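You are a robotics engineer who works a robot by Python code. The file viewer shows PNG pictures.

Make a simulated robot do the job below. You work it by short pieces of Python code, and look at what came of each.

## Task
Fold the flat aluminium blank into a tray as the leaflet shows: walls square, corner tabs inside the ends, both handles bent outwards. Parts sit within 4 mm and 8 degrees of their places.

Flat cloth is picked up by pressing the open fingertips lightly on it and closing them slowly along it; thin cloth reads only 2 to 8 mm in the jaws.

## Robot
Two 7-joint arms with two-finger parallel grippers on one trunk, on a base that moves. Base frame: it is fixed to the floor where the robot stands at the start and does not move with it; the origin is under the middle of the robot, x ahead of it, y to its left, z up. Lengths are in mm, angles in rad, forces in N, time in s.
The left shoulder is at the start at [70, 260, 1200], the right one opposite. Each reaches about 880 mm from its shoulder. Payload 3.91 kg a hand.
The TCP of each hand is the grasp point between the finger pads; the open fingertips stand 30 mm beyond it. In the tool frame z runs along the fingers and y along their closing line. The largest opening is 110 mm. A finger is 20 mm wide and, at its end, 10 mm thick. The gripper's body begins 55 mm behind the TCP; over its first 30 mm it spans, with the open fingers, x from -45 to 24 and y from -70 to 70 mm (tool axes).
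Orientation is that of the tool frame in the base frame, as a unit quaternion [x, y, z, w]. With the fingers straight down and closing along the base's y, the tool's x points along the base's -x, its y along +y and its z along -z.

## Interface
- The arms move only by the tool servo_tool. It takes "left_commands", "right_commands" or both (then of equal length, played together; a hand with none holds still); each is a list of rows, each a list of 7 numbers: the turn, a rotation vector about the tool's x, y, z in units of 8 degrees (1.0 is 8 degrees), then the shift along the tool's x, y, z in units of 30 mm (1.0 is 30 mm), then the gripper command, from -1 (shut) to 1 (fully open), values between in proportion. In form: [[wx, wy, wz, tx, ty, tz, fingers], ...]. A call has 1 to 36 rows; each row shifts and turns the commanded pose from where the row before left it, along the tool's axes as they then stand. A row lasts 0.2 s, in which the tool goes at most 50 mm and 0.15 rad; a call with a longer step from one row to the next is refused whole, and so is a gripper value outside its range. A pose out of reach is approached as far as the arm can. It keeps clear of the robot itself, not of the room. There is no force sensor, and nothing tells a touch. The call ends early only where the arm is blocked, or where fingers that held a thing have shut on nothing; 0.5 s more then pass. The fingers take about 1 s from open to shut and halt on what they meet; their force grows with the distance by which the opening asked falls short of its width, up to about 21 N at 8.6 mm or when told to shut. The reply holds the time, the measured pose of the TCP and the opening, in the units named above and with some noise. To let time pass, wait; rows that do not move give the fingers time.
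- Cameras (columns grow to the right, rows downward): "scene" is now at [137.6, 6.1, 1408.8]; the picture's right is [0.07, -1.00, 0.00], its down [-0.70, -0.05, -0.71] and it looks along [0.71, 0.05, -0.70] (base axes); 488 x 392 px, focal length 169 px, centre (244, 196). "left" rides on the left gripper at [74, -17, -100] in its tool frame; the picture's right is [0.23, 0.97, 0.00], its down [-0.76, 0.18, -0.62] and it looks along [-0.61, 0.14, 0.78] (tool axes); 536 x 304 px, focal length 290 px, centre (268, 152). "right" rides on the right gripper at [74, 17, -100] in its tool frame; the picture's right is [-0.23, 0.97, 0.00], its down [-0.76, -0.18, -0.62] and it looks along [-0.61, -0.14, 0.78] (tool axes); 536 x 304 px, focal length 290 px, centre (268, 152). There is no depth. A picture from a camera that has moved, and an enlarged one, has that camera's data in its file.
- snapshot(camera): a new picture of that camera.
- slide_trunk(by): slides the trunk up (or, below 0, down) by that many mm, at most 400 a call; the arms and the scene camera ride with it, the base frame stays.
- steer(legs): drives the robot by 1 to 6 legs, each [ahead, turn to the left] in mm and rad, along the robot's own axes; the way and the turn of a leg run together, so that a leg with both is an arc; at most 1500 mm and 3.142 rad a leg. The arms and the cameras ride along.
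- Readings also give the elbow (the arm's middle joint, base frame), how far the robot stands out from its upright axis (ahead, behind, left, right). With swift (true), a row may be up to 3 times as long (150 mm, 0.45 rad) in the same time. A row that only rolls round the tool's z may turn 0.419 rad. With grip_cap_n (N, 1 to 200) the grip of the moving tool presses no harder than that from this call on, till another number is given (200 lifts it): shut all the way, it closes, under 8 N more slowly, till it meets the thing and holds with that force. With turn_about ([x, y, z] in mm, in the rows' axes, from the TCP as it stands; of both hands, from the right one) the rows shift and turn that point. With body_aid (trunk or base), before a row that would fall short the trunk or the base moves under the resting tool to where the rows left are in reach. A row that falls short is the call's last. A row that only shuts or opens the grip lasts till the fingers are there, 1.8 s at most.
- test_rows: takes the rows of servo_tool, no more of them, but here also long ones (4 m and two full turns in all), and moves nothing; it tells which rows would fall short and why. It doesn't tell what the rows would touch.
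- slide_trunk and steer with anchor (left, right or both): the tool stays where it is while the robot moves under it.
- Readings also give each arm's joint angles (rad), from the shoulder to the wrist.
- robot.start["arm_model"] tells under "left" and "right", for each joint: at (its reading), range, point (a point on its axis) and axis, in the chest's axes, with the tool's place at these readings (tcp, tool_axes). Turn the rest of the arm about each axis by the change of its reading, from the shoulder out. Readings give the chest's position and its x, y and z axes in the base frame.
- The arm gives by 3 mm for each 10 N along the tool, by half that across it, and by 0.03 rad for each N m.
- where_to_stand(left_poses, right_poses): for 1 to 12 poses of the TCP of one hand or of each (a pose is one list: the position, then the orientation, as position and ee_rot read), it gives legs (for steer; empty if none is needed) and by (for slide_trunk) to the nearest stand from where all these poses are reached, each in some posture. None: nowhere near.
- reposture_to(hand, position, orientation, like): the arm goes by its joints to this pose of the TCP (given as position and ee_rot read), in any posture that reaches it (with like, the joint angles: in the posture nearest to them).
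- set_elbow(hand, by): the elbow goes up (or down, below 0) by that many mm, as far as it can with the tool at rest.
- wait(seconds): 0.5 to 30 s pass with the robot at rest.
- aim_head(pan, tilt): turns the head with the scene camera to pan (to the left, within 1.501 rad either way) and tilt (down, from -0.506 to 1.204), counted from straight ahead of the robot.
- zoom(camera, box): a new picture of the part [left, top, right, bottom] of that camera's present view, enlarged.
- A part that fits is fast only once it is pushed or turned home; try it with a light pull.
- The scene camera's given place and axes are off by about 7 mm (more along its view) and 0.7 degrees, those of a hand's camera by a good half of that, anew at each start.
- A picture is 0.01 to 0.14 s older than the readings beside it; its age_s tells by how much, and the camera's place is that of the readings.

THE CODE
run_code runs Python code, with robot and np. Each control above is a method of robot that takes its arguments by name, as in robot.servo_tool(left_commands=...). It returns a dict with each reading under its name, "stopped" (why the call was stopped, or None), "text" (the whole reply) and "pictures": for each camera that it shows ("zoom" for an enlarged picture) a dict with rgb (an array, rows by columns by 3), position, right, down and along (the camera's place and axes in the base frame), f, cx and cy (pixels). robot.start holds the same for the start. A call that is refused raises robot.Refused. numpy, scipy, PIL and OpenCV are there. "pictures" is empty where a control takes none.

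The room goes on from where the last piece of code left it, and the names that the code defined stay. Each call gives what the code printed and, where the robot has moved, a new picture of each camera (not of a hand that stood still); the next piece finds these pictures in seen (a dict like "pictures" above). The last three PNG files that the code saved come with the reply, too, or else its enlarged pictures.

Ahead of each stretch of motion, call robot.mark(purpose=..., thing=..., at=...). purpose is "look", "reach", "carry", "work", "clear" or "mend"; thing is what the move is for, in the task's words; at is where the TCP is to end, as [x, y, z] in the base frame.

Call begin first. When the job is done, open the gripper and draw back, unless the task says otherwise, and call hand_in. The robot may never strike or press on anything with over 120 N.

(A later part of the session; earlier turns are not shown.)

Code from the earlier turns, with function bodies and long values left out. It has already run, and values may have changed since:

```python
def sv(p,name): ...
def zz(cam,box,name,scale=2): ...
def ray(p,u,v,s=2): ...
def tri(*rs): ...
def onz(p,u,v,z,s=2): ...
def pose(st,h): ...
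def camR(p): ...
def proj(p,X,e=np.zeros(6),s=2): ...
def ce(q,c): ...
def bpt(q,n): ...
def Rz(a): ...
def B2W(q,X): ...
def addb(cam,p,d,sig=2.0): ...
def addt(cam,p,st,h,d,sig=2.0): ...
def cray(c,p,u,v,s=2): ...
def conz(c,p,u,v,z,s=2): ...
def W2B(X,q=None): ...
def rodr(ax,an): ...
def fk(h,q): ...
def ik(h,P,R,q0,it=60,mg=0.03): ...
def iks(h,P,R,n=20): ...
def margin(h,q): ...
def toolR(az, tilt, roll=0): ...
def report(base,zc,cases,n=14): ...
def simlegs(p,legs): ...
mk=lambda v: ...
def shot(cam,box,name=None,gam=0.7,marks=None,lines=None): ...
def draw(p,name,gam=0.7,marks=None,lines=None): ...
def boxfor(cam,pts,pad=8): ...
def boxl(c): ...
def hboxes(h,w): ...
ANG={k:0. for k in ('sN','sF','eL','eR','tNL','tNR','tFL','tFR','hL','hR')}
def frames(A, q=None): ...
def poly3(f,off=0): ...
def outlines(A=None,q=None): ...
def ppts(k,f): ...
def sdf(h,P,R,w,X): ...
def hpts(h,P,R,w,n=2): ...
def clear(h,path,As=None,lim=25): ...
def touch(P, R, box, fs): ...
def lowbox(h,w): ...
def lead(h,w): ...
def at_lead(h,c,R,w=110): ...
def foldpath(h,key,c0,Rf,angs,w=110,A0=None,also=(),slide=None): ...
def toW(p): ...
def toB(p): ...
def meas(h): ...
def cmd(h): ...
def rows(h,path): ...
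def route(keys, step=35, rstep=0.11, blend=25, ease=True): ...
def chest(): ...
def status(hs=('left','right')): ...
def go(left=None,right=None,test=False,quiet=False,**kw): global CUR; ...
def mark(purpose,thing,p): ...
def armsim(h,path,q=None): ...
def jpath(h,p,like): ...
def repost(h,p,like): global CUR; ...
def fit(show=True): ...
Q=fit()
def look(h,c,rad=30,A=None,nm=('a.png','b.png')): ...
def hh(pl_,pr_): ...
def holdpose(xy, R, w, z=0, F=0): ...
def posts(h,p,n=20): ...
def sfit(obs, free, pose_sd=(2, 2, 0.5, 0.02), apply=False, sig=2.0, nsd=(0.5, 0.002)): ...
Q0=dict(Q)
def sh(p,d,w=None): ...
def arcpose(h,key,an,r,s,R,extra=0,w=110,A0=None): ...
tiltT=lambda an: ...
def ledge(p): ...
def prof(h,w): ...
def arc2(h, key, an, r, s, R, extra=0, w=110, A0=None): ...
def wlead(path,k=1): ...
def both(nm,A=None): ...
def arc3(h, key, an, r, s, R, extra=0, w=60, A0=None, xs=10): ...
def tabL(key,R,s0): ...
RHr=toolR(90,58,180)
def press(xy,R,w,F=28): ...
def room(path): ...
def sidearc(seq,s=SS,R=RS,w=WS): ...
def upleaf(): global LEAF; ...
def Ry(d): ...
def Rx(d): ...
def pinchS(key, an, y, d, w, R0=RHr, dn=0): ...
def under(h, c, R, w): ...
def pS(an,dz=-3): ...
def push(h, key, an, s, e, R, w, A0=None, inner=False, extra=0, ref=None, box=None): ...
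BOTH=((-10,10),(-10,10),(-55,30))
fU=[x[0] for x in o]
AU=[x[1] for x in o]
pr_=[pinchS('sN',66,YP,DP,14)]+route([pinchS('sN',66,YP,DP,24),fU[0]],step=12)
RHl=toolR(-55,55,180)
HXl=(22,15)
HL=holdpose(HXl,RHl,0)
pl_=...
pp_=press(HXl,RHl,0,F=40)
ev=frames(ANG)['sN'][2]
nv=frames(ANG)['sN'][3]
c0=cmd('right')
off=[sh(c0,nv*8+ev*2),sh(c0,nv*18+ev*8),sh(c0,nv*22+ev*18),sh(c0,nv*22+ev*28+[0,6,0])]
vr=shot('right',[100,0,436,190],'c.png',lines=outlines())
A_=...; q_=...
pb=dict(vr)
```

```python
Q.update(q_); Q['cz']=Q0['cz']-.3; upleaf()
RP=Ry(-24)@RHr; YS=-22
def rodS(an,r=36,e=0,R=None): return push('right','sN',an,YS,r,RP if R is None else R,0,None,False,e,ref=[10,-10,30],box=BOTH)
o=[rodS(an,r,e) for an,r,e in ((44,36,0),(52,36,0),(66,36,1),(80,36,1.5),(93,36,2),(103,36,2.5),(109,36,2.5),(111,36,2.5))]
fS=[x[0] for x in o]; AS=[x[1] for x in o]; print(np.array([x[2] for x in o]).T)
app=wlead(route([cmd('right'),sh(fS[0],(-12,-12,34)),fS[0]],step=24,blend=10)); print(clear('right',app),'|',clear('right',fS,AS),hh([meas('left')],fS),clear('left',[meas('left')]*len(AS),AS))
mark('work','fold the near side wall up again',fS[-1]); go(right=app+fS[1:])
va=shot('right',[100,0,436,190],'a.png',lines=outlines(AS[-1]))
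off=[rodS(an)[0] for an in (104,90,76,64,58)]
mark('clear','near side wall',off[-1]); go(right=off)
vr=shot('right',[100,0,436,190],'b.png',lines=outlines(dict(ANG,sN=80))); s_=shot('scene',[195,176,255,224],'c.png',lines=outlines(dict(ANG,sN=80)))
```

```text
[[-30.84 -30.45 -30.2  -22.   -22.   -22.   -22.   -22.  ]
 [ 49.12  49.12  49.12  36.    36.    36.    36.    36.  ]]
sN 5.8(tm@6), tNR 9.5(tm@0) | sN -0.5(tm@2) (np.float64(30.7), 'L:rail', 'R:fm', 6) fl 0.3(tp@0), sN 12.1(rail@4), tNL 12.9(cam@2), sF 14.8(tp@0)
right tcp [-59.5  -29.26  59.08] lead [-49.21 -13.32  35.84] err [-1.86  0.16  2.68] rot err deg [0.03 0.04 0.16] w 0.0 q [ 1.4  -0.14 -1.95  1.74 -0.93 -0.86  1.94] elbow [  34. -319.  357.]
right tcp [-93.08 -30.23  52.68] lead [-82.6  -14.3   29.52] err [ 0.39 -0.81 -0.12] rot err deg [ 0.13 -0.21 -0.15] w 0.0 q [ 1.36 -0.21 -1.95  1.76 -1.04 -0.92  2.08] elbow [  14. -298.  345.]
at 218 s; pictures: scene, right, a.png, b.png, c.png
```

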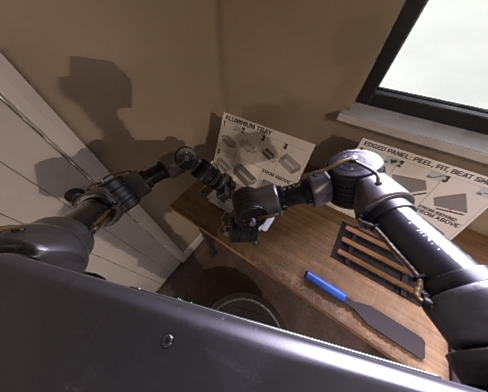

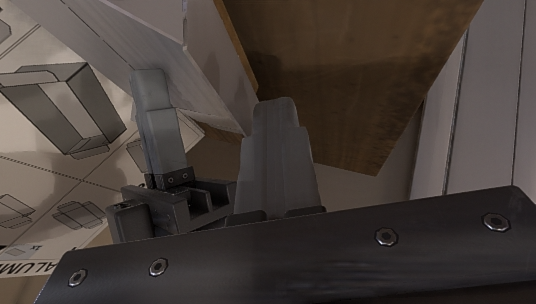

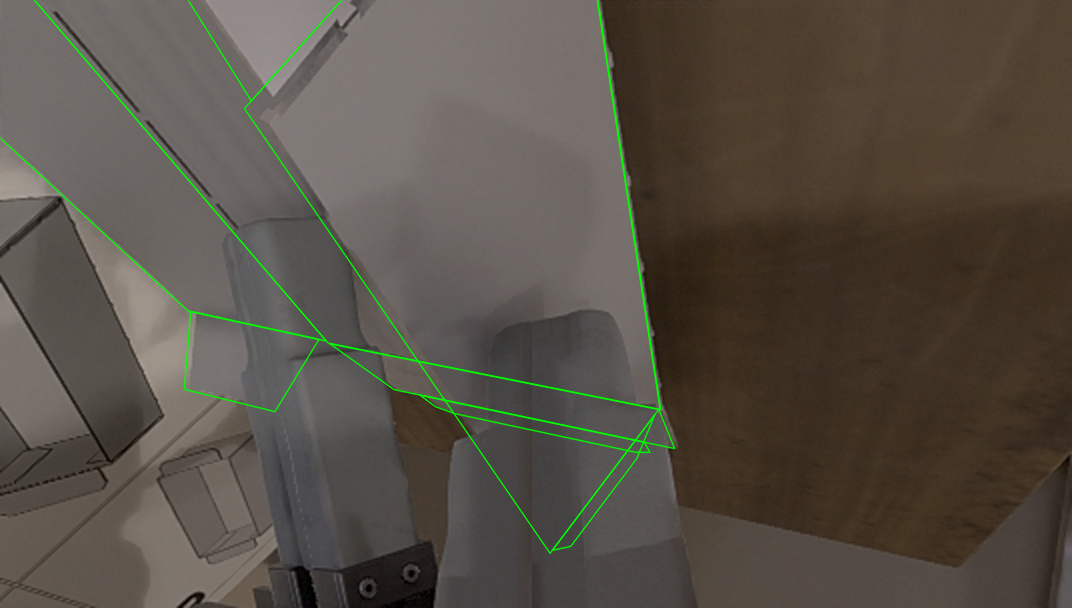

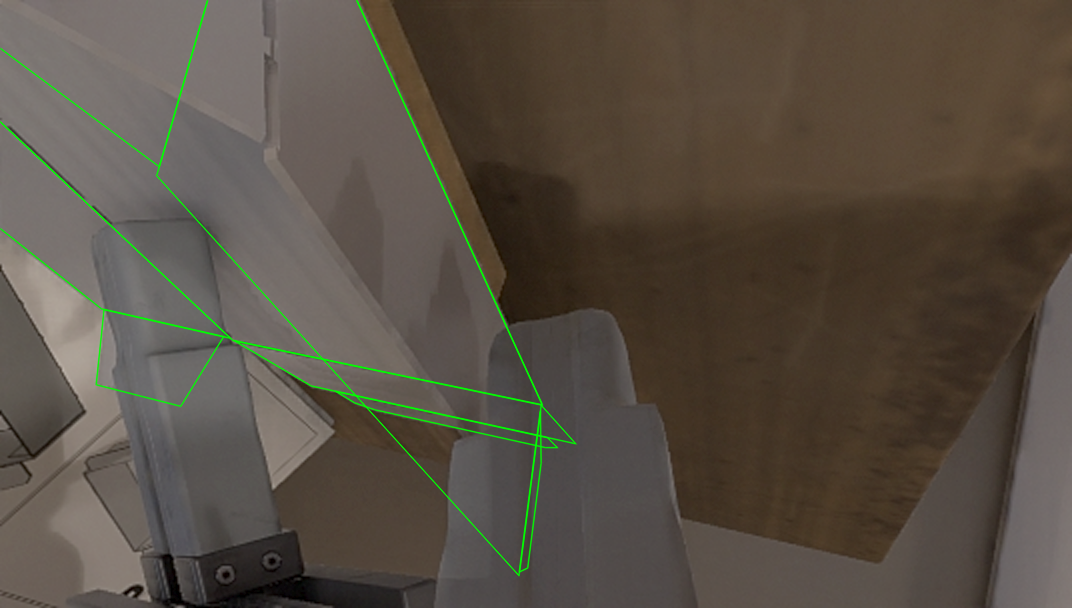

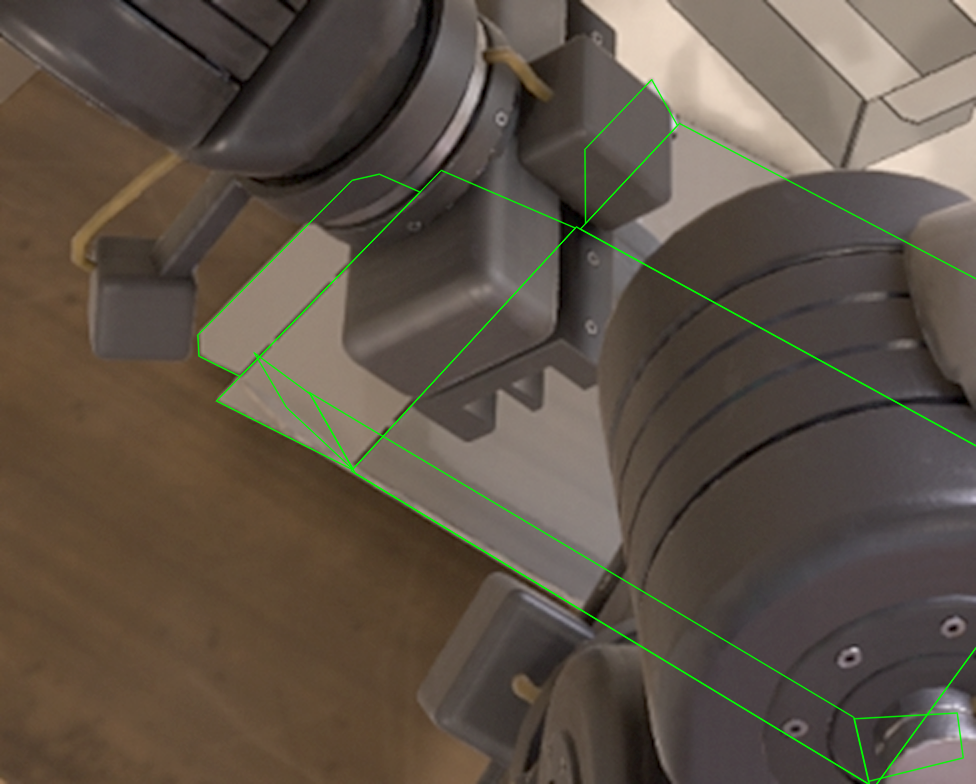

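```python
ANG['sN']=66.
YP=-90; DP=16
app=wlead(route([cmd('right'),sh(cmd('right'),(-10,-14,32)),pinchS('sN',66,YP+8,60,42),pinchS('sN',66,YP,46,42),pinchS('sN',66,YP,DP,42)],step=22,blend=9))
print(clear('right',app))
an_=[70,77,85,93,101,109,117,125,132,137,140]
rot=[pinchS('sN',an,YP,DP,0) for an in an_]; AS=[dict(ANG,sN=x,tNR=0) for x in an_]
print(clear('right',rot,AS),hh([meas('left')],rot),clear('left',[meas('left')]*len(AS),AS)); go(right=app+rot,test=True)
S_=armsim('right',app+rot); print(S_[-1][0],S_[-1][1][3:].round())
```

```text
tNR 5.3(tm@8), sN 6.4(tm@0), eR 23.5(tm@8), fl 23.8(tm@8)
tNR -0.0(tp@0), sN -0.0(tm@7), eR 3.0(tm@10), fl 4.5(tm@10), leaf 11.8(wr@10), hR 13.7(rail@10), tFR 19.5(rail@10) (np.float64(84.7), 'L:tm', 'R:tm', 10) fl 0.4(tm@0), sN 10.1(fm@10), tNL 12.9(cam@0), sF 14.6(tp@0)
20 rows: every row is in reach
[ 1.2   0.21 -1.76  1.22 -0.7   0.63  1.73] [[  62. -446.  290.]
 [ 117. -237.  199.]
 [ 109. -198.  133.]
 [  73. -169.  103.]]
at 218 s; pictures: scene
```

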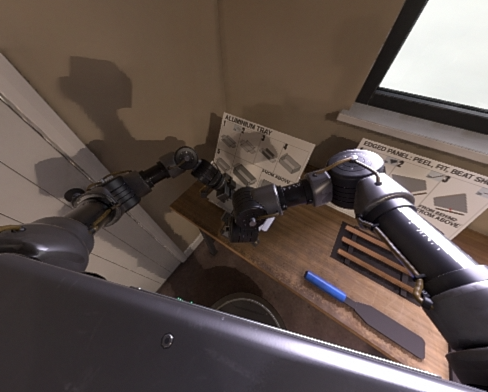

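```python
mark('reach','near side wall and its right tab',app[-1]); go(right=app)
vr=shot('right',[100,0,436,190],'a.png',lines=outlines())
go(right=[pinchS('sN',66,YP,DP,0)])
ANG['tNR']=0.
vr=shot('right',[100,0,436,190],'b.png',lines=outlines()); vl=shot('left',[0,0,536,304],'c.png',lines=outlines())
```

```text
right tcp [-69.17 -96.92  42.18] lead [-39.31 -81.08  27.79] err [ 0.6   0.5  -0.02] rot err deg [ 0.15 -0.36 -0.19] w 42.4 q [ 1.35 -0.02 -1.99  1.95 -0.99 -1.01  2.02] elbow [  50. -359.  333.]
right tcp [-69.2  -97.62  42.18] lead [-58.43 -81.72  19.14] err [ 0.57 -0.21 -0.02] rot err deg [-0.02 -0.2   0.08] w 0.8 q [ 1.35 -0.02 -1.98  1.95 -0.99 -1.01  2.02] elbow [  50. -359.  333.]
at 222 s; pictures: scene, right, a.png, b.png, c.png
```

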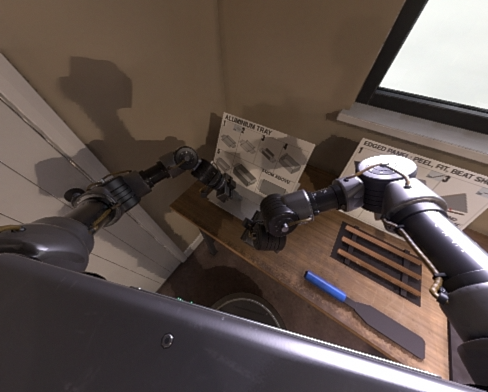

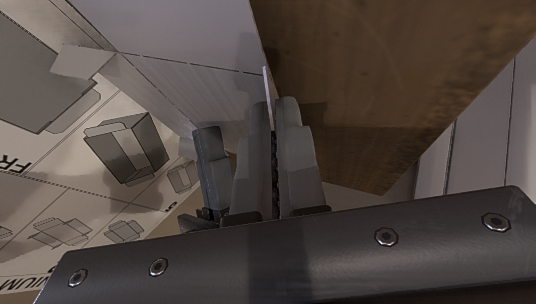

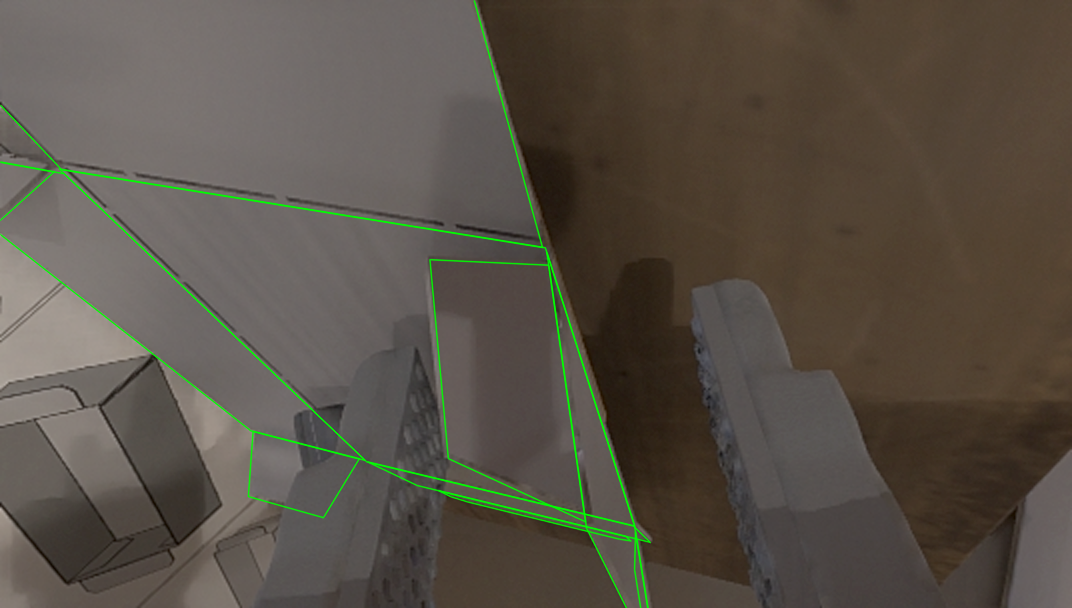

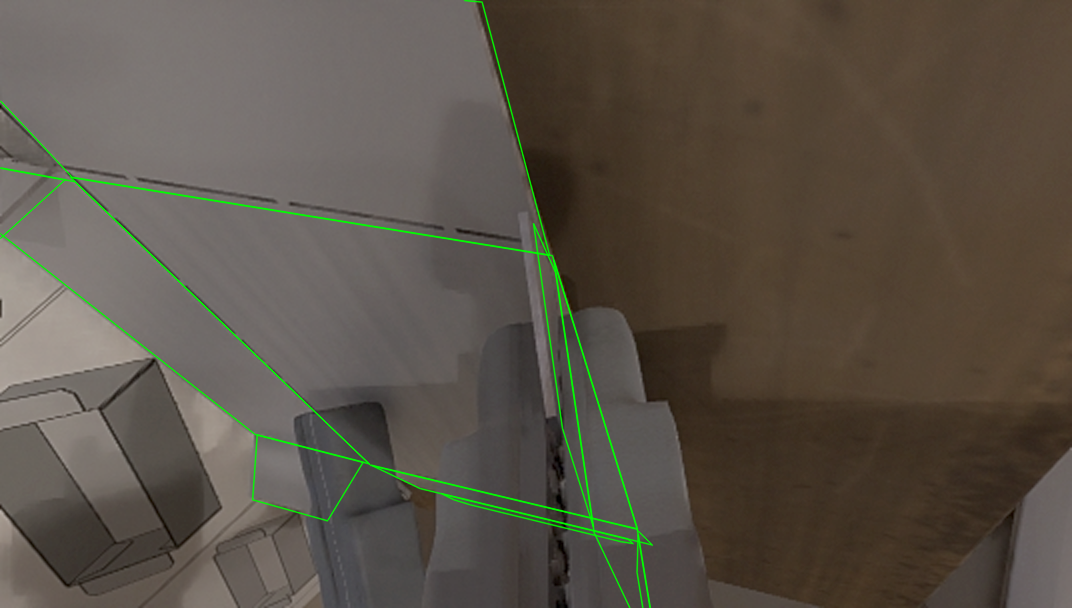

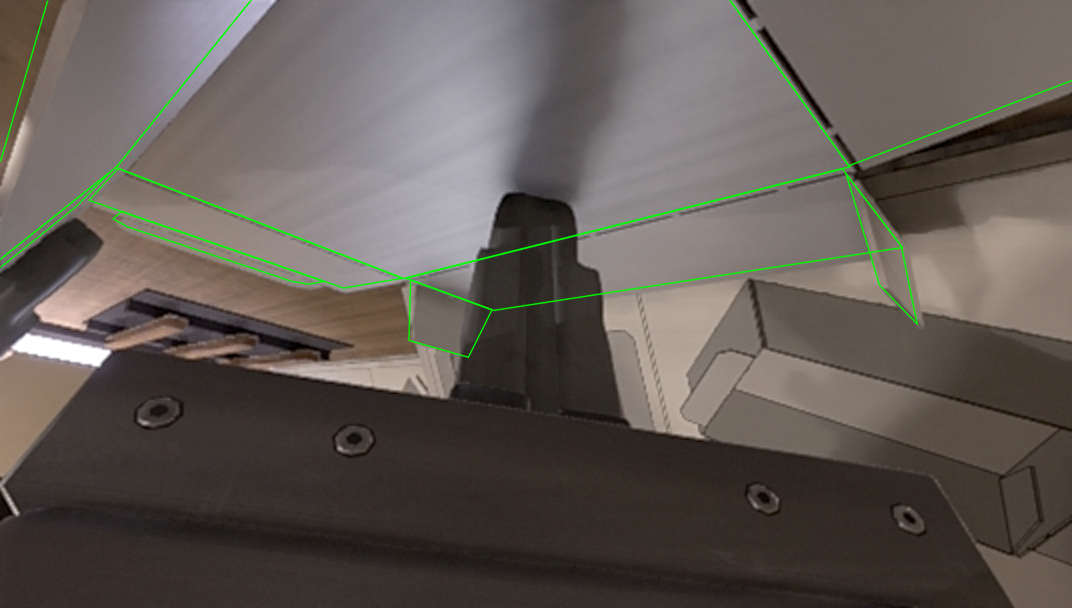

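```python
rot=[sh(p,(0.5,0.5,0)) for p in rot]
mark('work','overbend the near side wall and hold it',rot[-1]); go(right=rot)
vl=shot('left',[0,0,536,304],'a.png',lines=outlines(AS[-1]))
CUR=robot.wait(seconds=15); status(('right',))
bk=[sh(pinchS('sN',an,YP,DP,0),(0.5,.5,0)) for an in (135,127,119,111,103,96,92)]
go(right=bk+[sh(bk[-1],(0,0,0),36)])
ANG.update(sN=90.,tNR=20.)
vr=shot('right',[100,0,436,190],'b.png',lines=outlines()); s_=shot('scene',[195,176,255,224],'c.png',lines=outlines())
```

```text
right tcp [-14.16 -97.14  31.48] lead [-33.22 -81.23  14.65] err [ 0.3  -0.23  1.94] rot err deg [-0.02 -0.4  -0.08] w 0.9 q [ 1.2   0.21 -1.74  1.22 -0.73  0.62  1.72] elbow [  62. -447.  286.]
right tcp [-14.28 -96.96  31.38] lead [-33.3  -80.95  14.58] err [ 0.18 -0.04  1.84] rot err deg [-0.04 -0.38 -0.36] w 0.8 q [ 1.2   0.21 -1.74  1.22 -0.73  0.61  1.72] elbow [  64. -446.  286.]
right tcp [-48.16 -95.94  47.18] lead [-31.13 -79.96  21.24] err [0.47 0.97 0.97] rot err deg [ 0.32 -0.06 -0.2 ] w 35.7 q [ 1.34  0.2  -1.86  1.85 -0.72 -0.46  1.79] elbow [  80. -435.  335.]
at 242 s; pictures: scene, right, a.png, b.png, c.png
```

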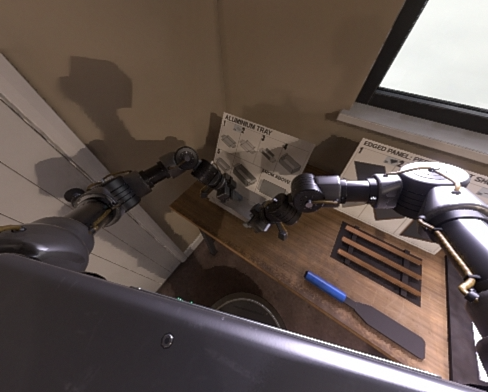

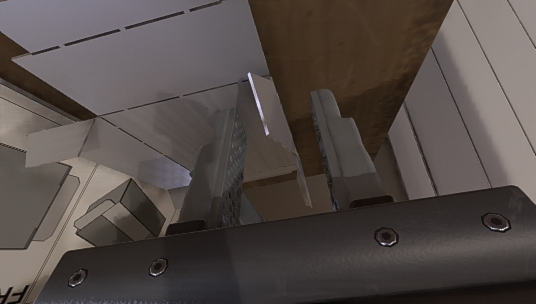

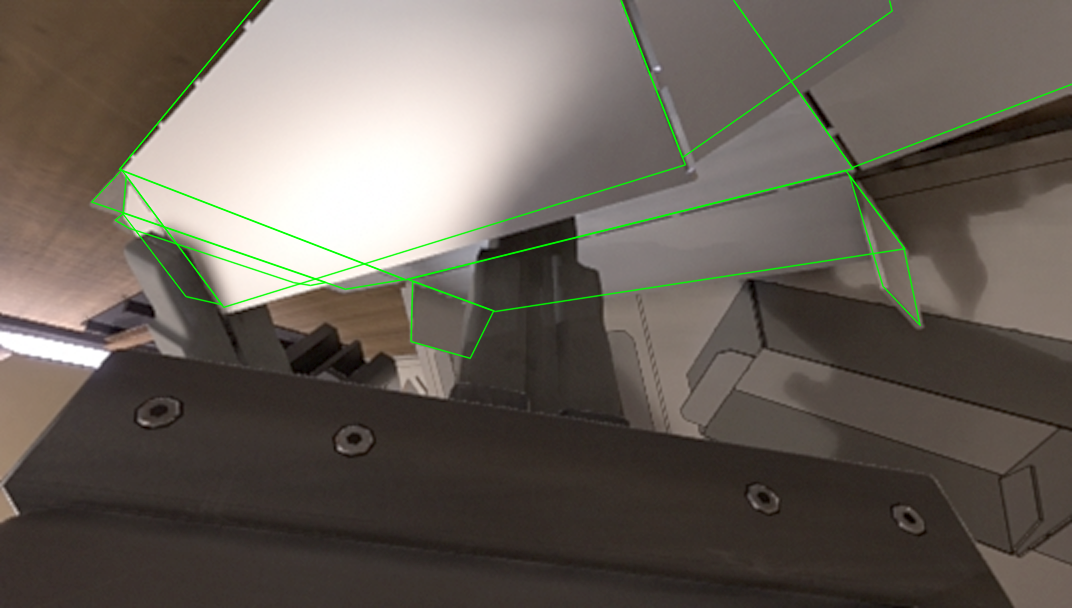

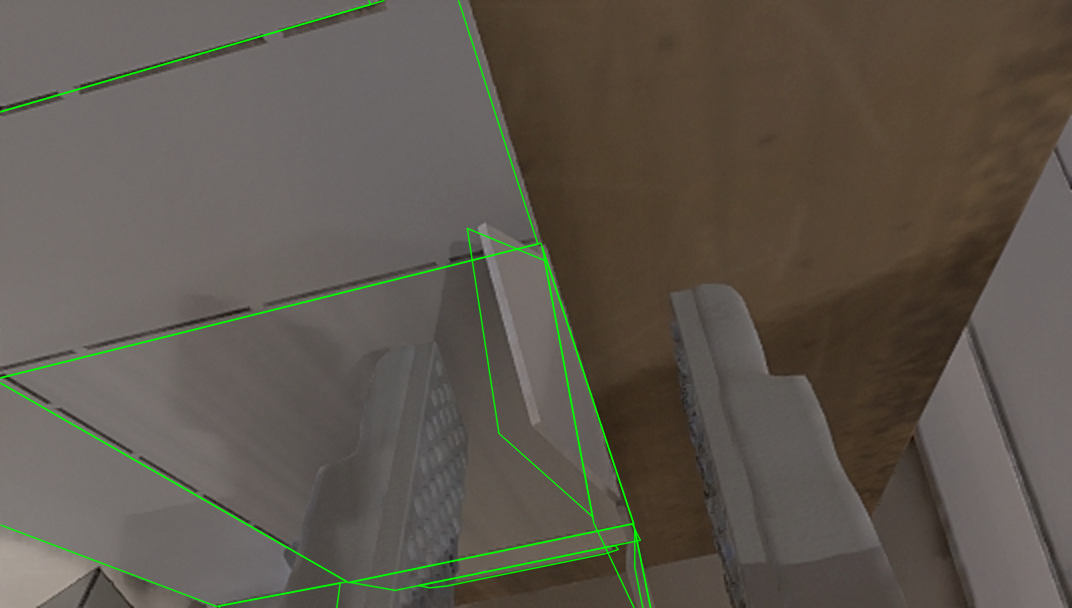

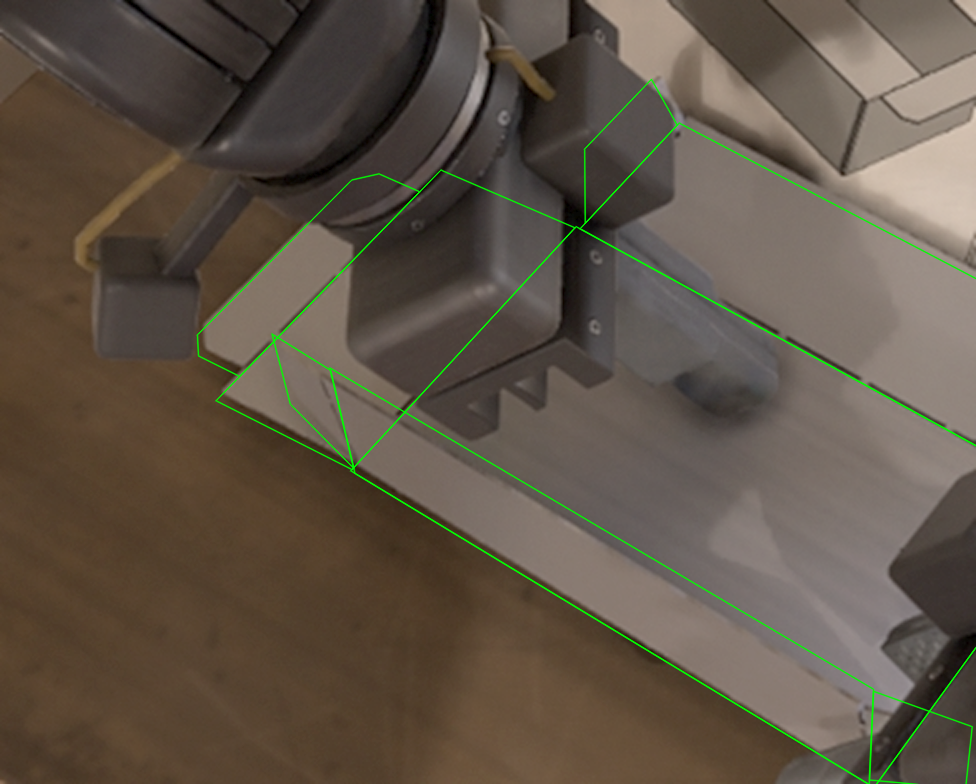

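```python
ANG['sN']=85.
vr=shot('right',[100,0,436,190],'a.png',lines=outlines(ANG))
vl=shot('left',[100,0,436,190],'b.png',lines=outlines(ANG))
s_=shot('scene',[203,176,284,241],'c.png',lines=outlines(ANG))
status()
```

```text
left tcp [18.73 22.99 29.88] lead [29.13  8.96  5.49] err [-0.28  1.85 10.13] rot err deg [-0.31 -0.6   0.18] w 0.2 q [ 0.84  0.58 -0.94  1.57 -1.18 -0.25  0.86] elbow [-289.  228.  222.]
right tcp [-48.16 -95.94  47.18] lead [-31.13 -79.96  21.24] err [0.47 0.97 0.97] rot err deg [ 0.32 -0.06 -0.2 ] w 35.7 q [ 1.34  0.2  -1.86  1.85 -0.72 -0.46  1.79] elbow [  80. -435.  335.]
at 242 s; pictures: a.png, b.png, c.png
```

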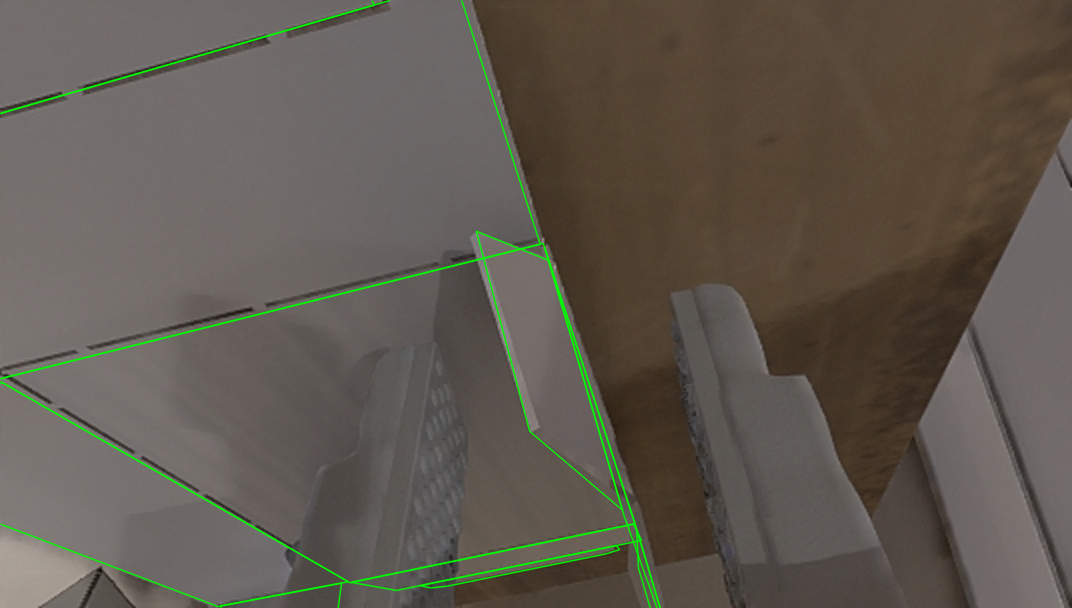

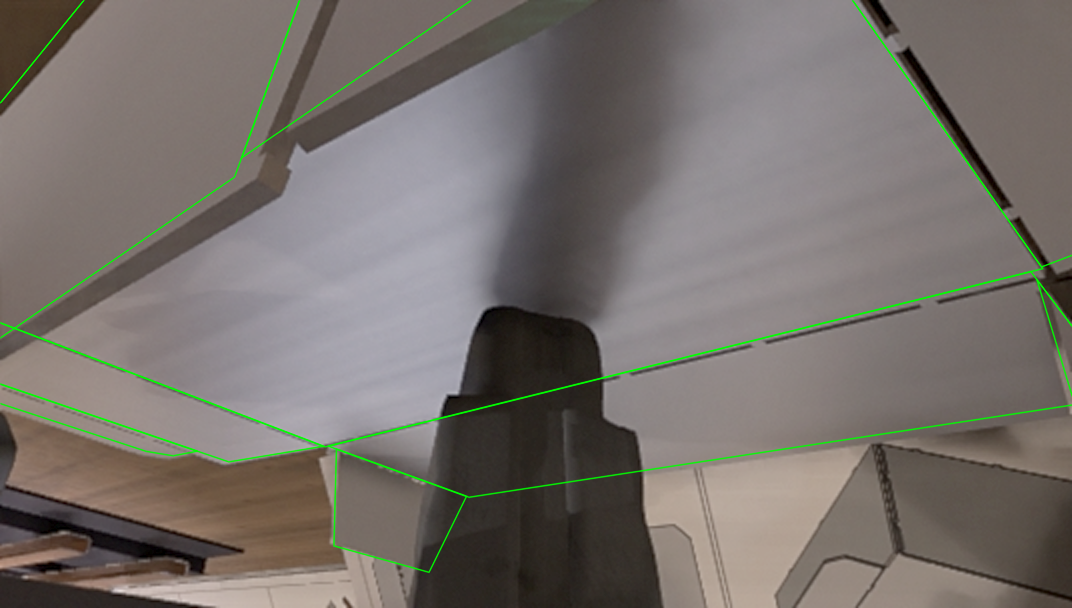

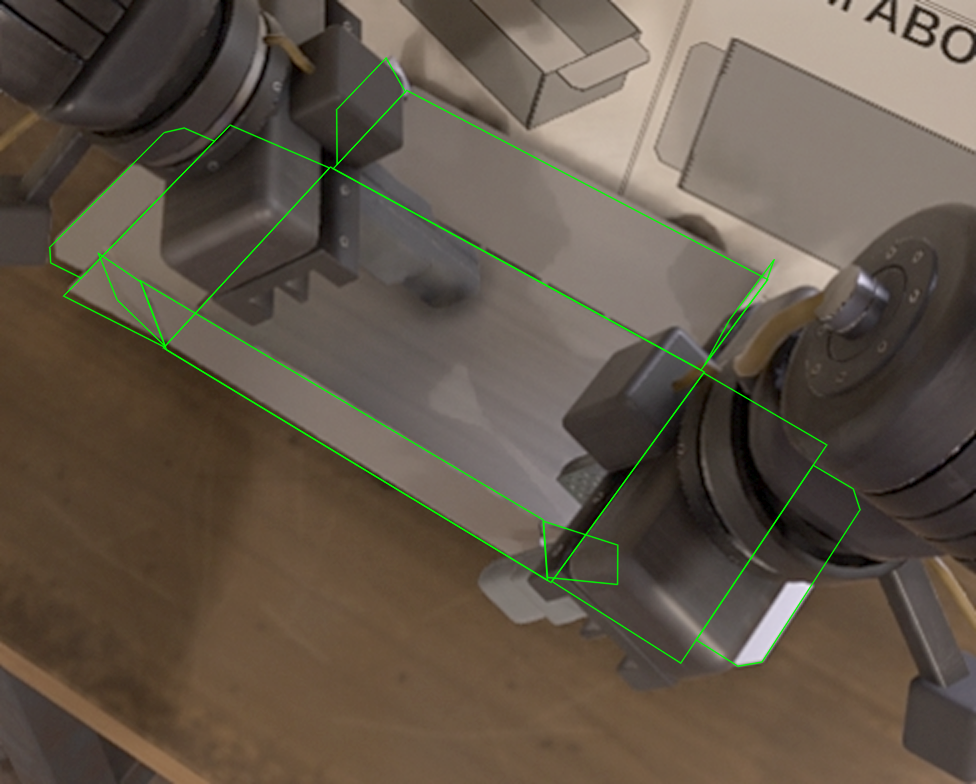

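```python
s2=shot('scene',[203,190,260,232],'c.png')
s3=shot('scene',[150,100,400,300],'a.png')
print(s2['rgb'].shape, s_['rgb'].shape)
```

```text
(392, 488, 3) (392, 488, 3)
at 242 s; pictures: c.png, a.png
```

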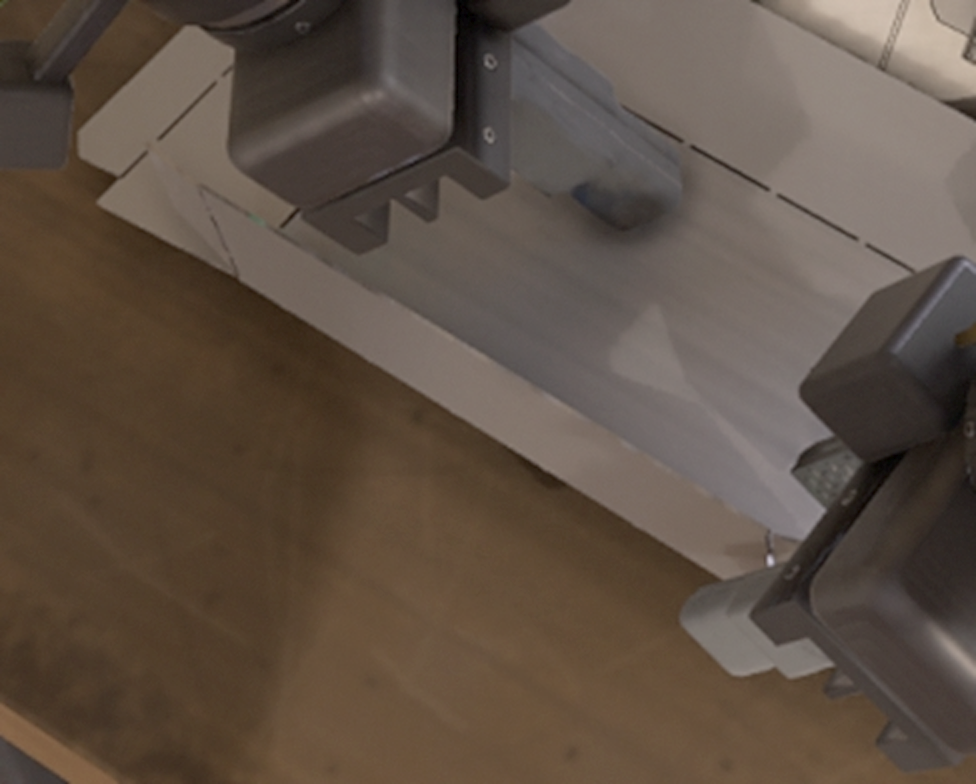

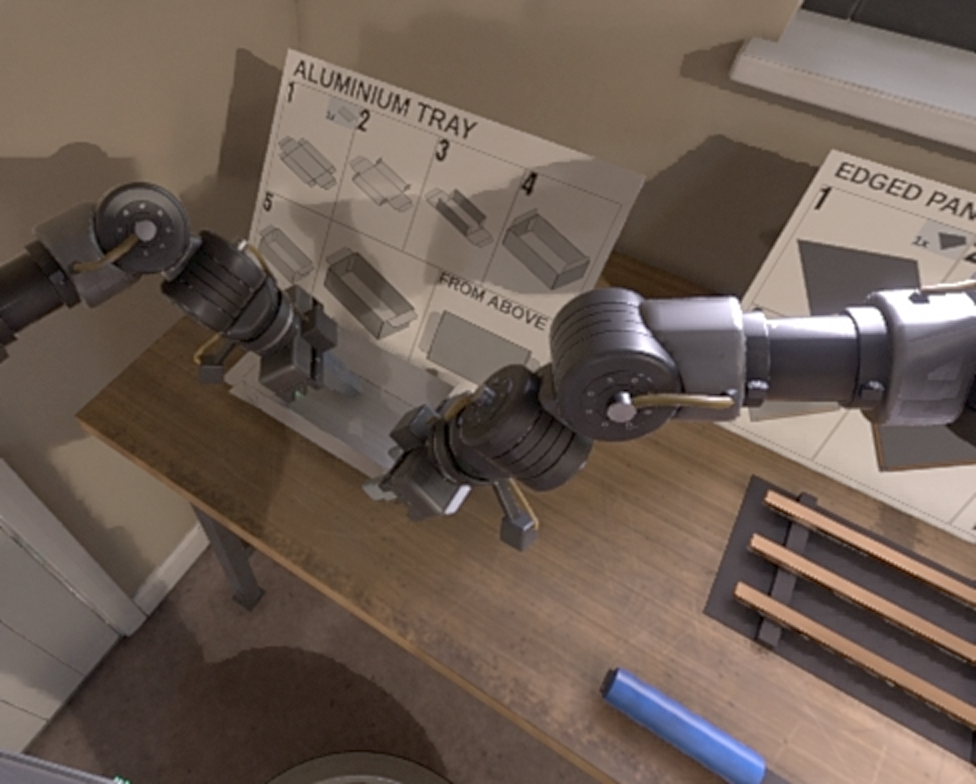

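```python
obs=[(s2,'sN',2,(202,187)),(s2,'sN',3,(768,531)),(s2,'fl',3,(238,280)),(s2,'eL',3,(98,205)),(s2,'tNL',2,(146,147)),(s2,'sN',(0,1),(700,565)),(s2,'fl',(1,2),(770,191)),
(vr,'tNR',3,(472,238)),(vr,'tNR',2,(532,432)),(vr,'fl',0,(543,240)),(vr,'fl',1,(2,372)),(vr,'eR',3,(620,530))][:-1]
q_,A_=sfit(obs,['sN','tNR','tNL','eL'],nsd=(1.2,.003))
```

```text
shift [ 1.02  1.03 -0.24] yaw deg -0.59 {'sN': '83.3±0.4', 'tNR': '24.8±1.0', 'tNL': '9.9±1.5', 'eL': '-9.0±1.0'} res [-0.4  0.4  0.1  0.7  0.1 -0.2  0.  -0.  -0.3 -0.4  0.1 -0.8  0.1 -0.6 -0.7 -0.4  1.   0.8 -0.4  0.7]
at 242 s; pictures: none, as the robot has not moved
```

```python
Q.update(q_);Q['cz']=Q0['cz']-.3;upleaf();ANG.update(A_)
print(cmd('left')[0],cmd('right')[0])
def tiparc(fs,key,an,r,s,R,w,extra=0,A0=None):
    xs=-10*np.sign(R[2,0]) if abs(R[2,0])>1e-3 else 0
    return arc3('left' if fs>0 else 'right',key,an,r,s,R,extra,w,A0,xs)
for y in (-35,-45,-60):
    L=[tiparc(1,'sN',an,40,y,RHr,20) for an in range(90,161,10)]
    pth=[l[0] for l in L]; As=[l[1] for l in L]
    print(y,clear('right',pth,As),hh([meas('left')],pth))
print(clear('left',[meas('left')]*len(As),As))
for a in As: print(a['sN'],clear('left',[meas('left')],[a]))
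print([l[2].round(1) for l in L], pth[0][0],pth[-1][0])
```

```text
[17.77 20.3  19.75] [-48.65 -98.45  46.21]
-35 sN 0.5(tp@0), fl 14.2(tp@7) (np.float64(19.2), 'L:tm', 'R:tm', 7)
-45 sN 0.5(tp@0), fl 14.2(tp@7) (np.float64(28.0), 'L:tm', 'R:tm', 7)
-60 sN 0.5(tp@0), fl 14.2(tp@7), tNR 15.2(tp@0) (np.float64(41.5), 'L:tm', 'R:tm', 7)
fl 0.2(tp@0), sN 7.3(fm@6), sF 15.2(tp@0), tNL 17.1(cam@0)
90 fl 0.2(tp@0), sN 11.8(rail@0), sF 15.2(tp@0), tNL 17.1(cam@0)
100 fl 0.2(tp@0), sN 12.6(rail@0), sF 15.2(tp@0), tNL 20.7(cam@0)
110 fl 0.2(tp@0), sN 14.8(rail@0), sF 15.2(tp@0)
120 fl 0.2(tp@0), sF 15.2(tp@0), sN 16.7(fm@0)
130 fl 0.2(tp@0), sN 12.2(fm@0), sF 15.2(tp@0)
140 fl 0.2(tp@0), sN 9.0(fm@0), sF 15.2(tp@0)
150 fl 0.2(tp@0), sN 7.3(fm@0), sF 15.2(tp@0)
160 fl 0.2(tp@0), sN 7.5(fm@0), sF 15.2(tp@0)
[array([-43. ,  50.6]), array([-60.,  40.]), array([-60.,  40.]), array([-60.,  40.]), array([-60.,  40.]), array([-60.,  40.]), array([-60.,  40.]), array([-60.,  40.])] [-41.26 -67.42  70.24] [ -3.35 -67.42  44.39]
at 242 s; pictures: none, as the robot has not moved
```

```python
YN=-40
angs=list(np.linspace(92,156,13))+[158.5]
L=[tiparc(1,'sN',an,40,YN,RHr,20) for an in angs]; arcN=[l[0] for l in L]
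p0=sh(tiparc(1,'sN',90,40,YN,RHr,20)[0],[-7,0,0])
pth=route([cmd('right'),p0],step=25)+[sh(p0,[4,0,0])]+arcN
print(clear('right',pth[:5]))
mark('work','near long side of the blank: overbend so that it springs back square',pth[-1]); go(right=pth)
A=dict(ANG,sN=156,tNR=12)
vr=shot('right',[100,0,436,190],'a.png',lines=outlines(A)); vl=shot('left',[0,0,400,226],'b.png',lines=outlines(A)); s_=shot('scene',[203,176,284,241],'c.png',lines=outlines(A))
```

```text
sN -2.2(tp@4), tNR 7.6(tp@1), fl 20.0(tm@0), eR 20.4(tm@0)
right tcp [ -3.98 -45.63  46.78] lead [  6.01 -29.69  21.33] err [-0.25  1.79  1.42] rot err deg [ 0.13  0.29 -0.07] w 20.2 q [ 1.36  0.1  -1.84  1.59 -0.71 -0.33  1.71] elbow [  73. -402.  342.]
at 246 s; pictures: scene, right, a.png, b.png, c.png
```

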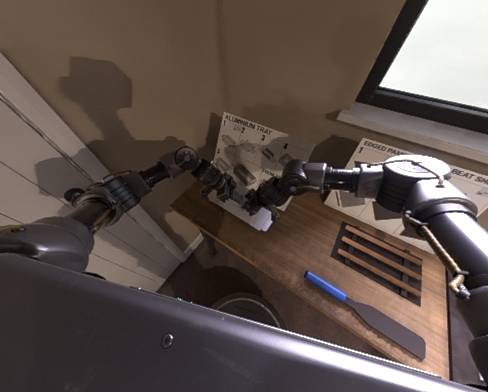

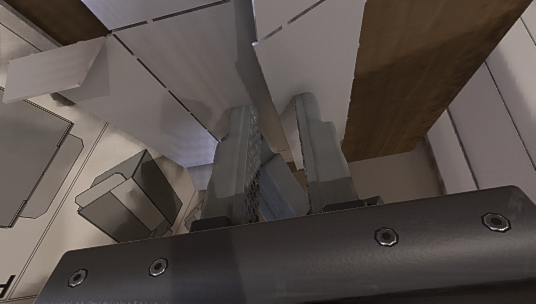

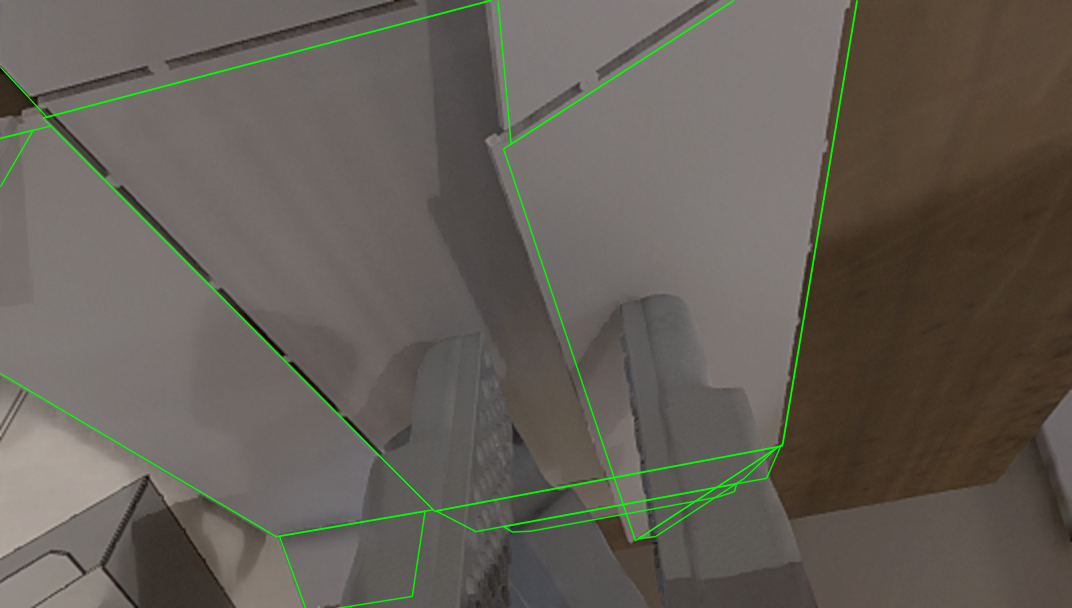

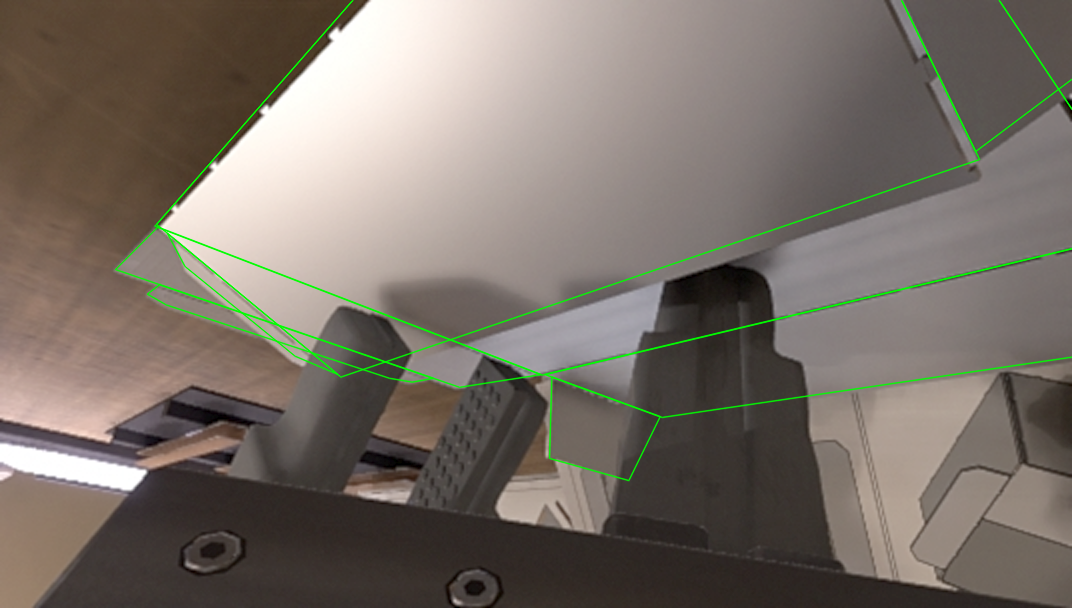

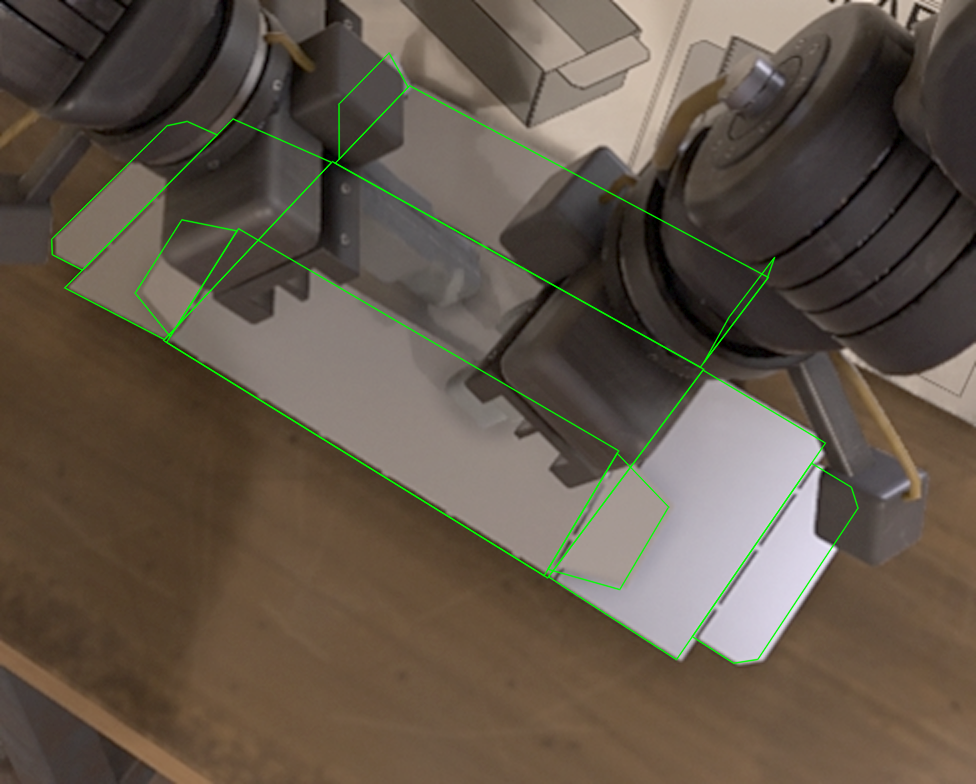

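```python
CUR=robot.wait(seconds=15)
back=arcN[::-1][1:]+[sh(p0,[4,0,0]),sh(p0,[0,0,0])]
mark('clear','near long side of the blank: let it spring back',back[-1]); go(right=back)
A=dict(ANG,sN=91,tNR=20)
vr=shot('right',[100,0,436,190],'a.png',lines=outlines(A)); s2=shot('scene',[203,190,260,232],'b.png'); s_=shot('scene',[203,176,284,241],'c.png',lines=outlines(A))
```

```text
right tcp [-48.25 -45.75  70.68] lead [-38.35 -29.85  45.28] err [0.02 1.67 0.44] rot err deg [ 0.07 -0.1  -0.18] w 19.6 q [ 1.4   0.07 -1.83  1.73 -0.79 -0.43  1.86] elbow [  70. -388.  354.]
at 265 s; pictures: scene, right, a.png, b.png, c.png
```

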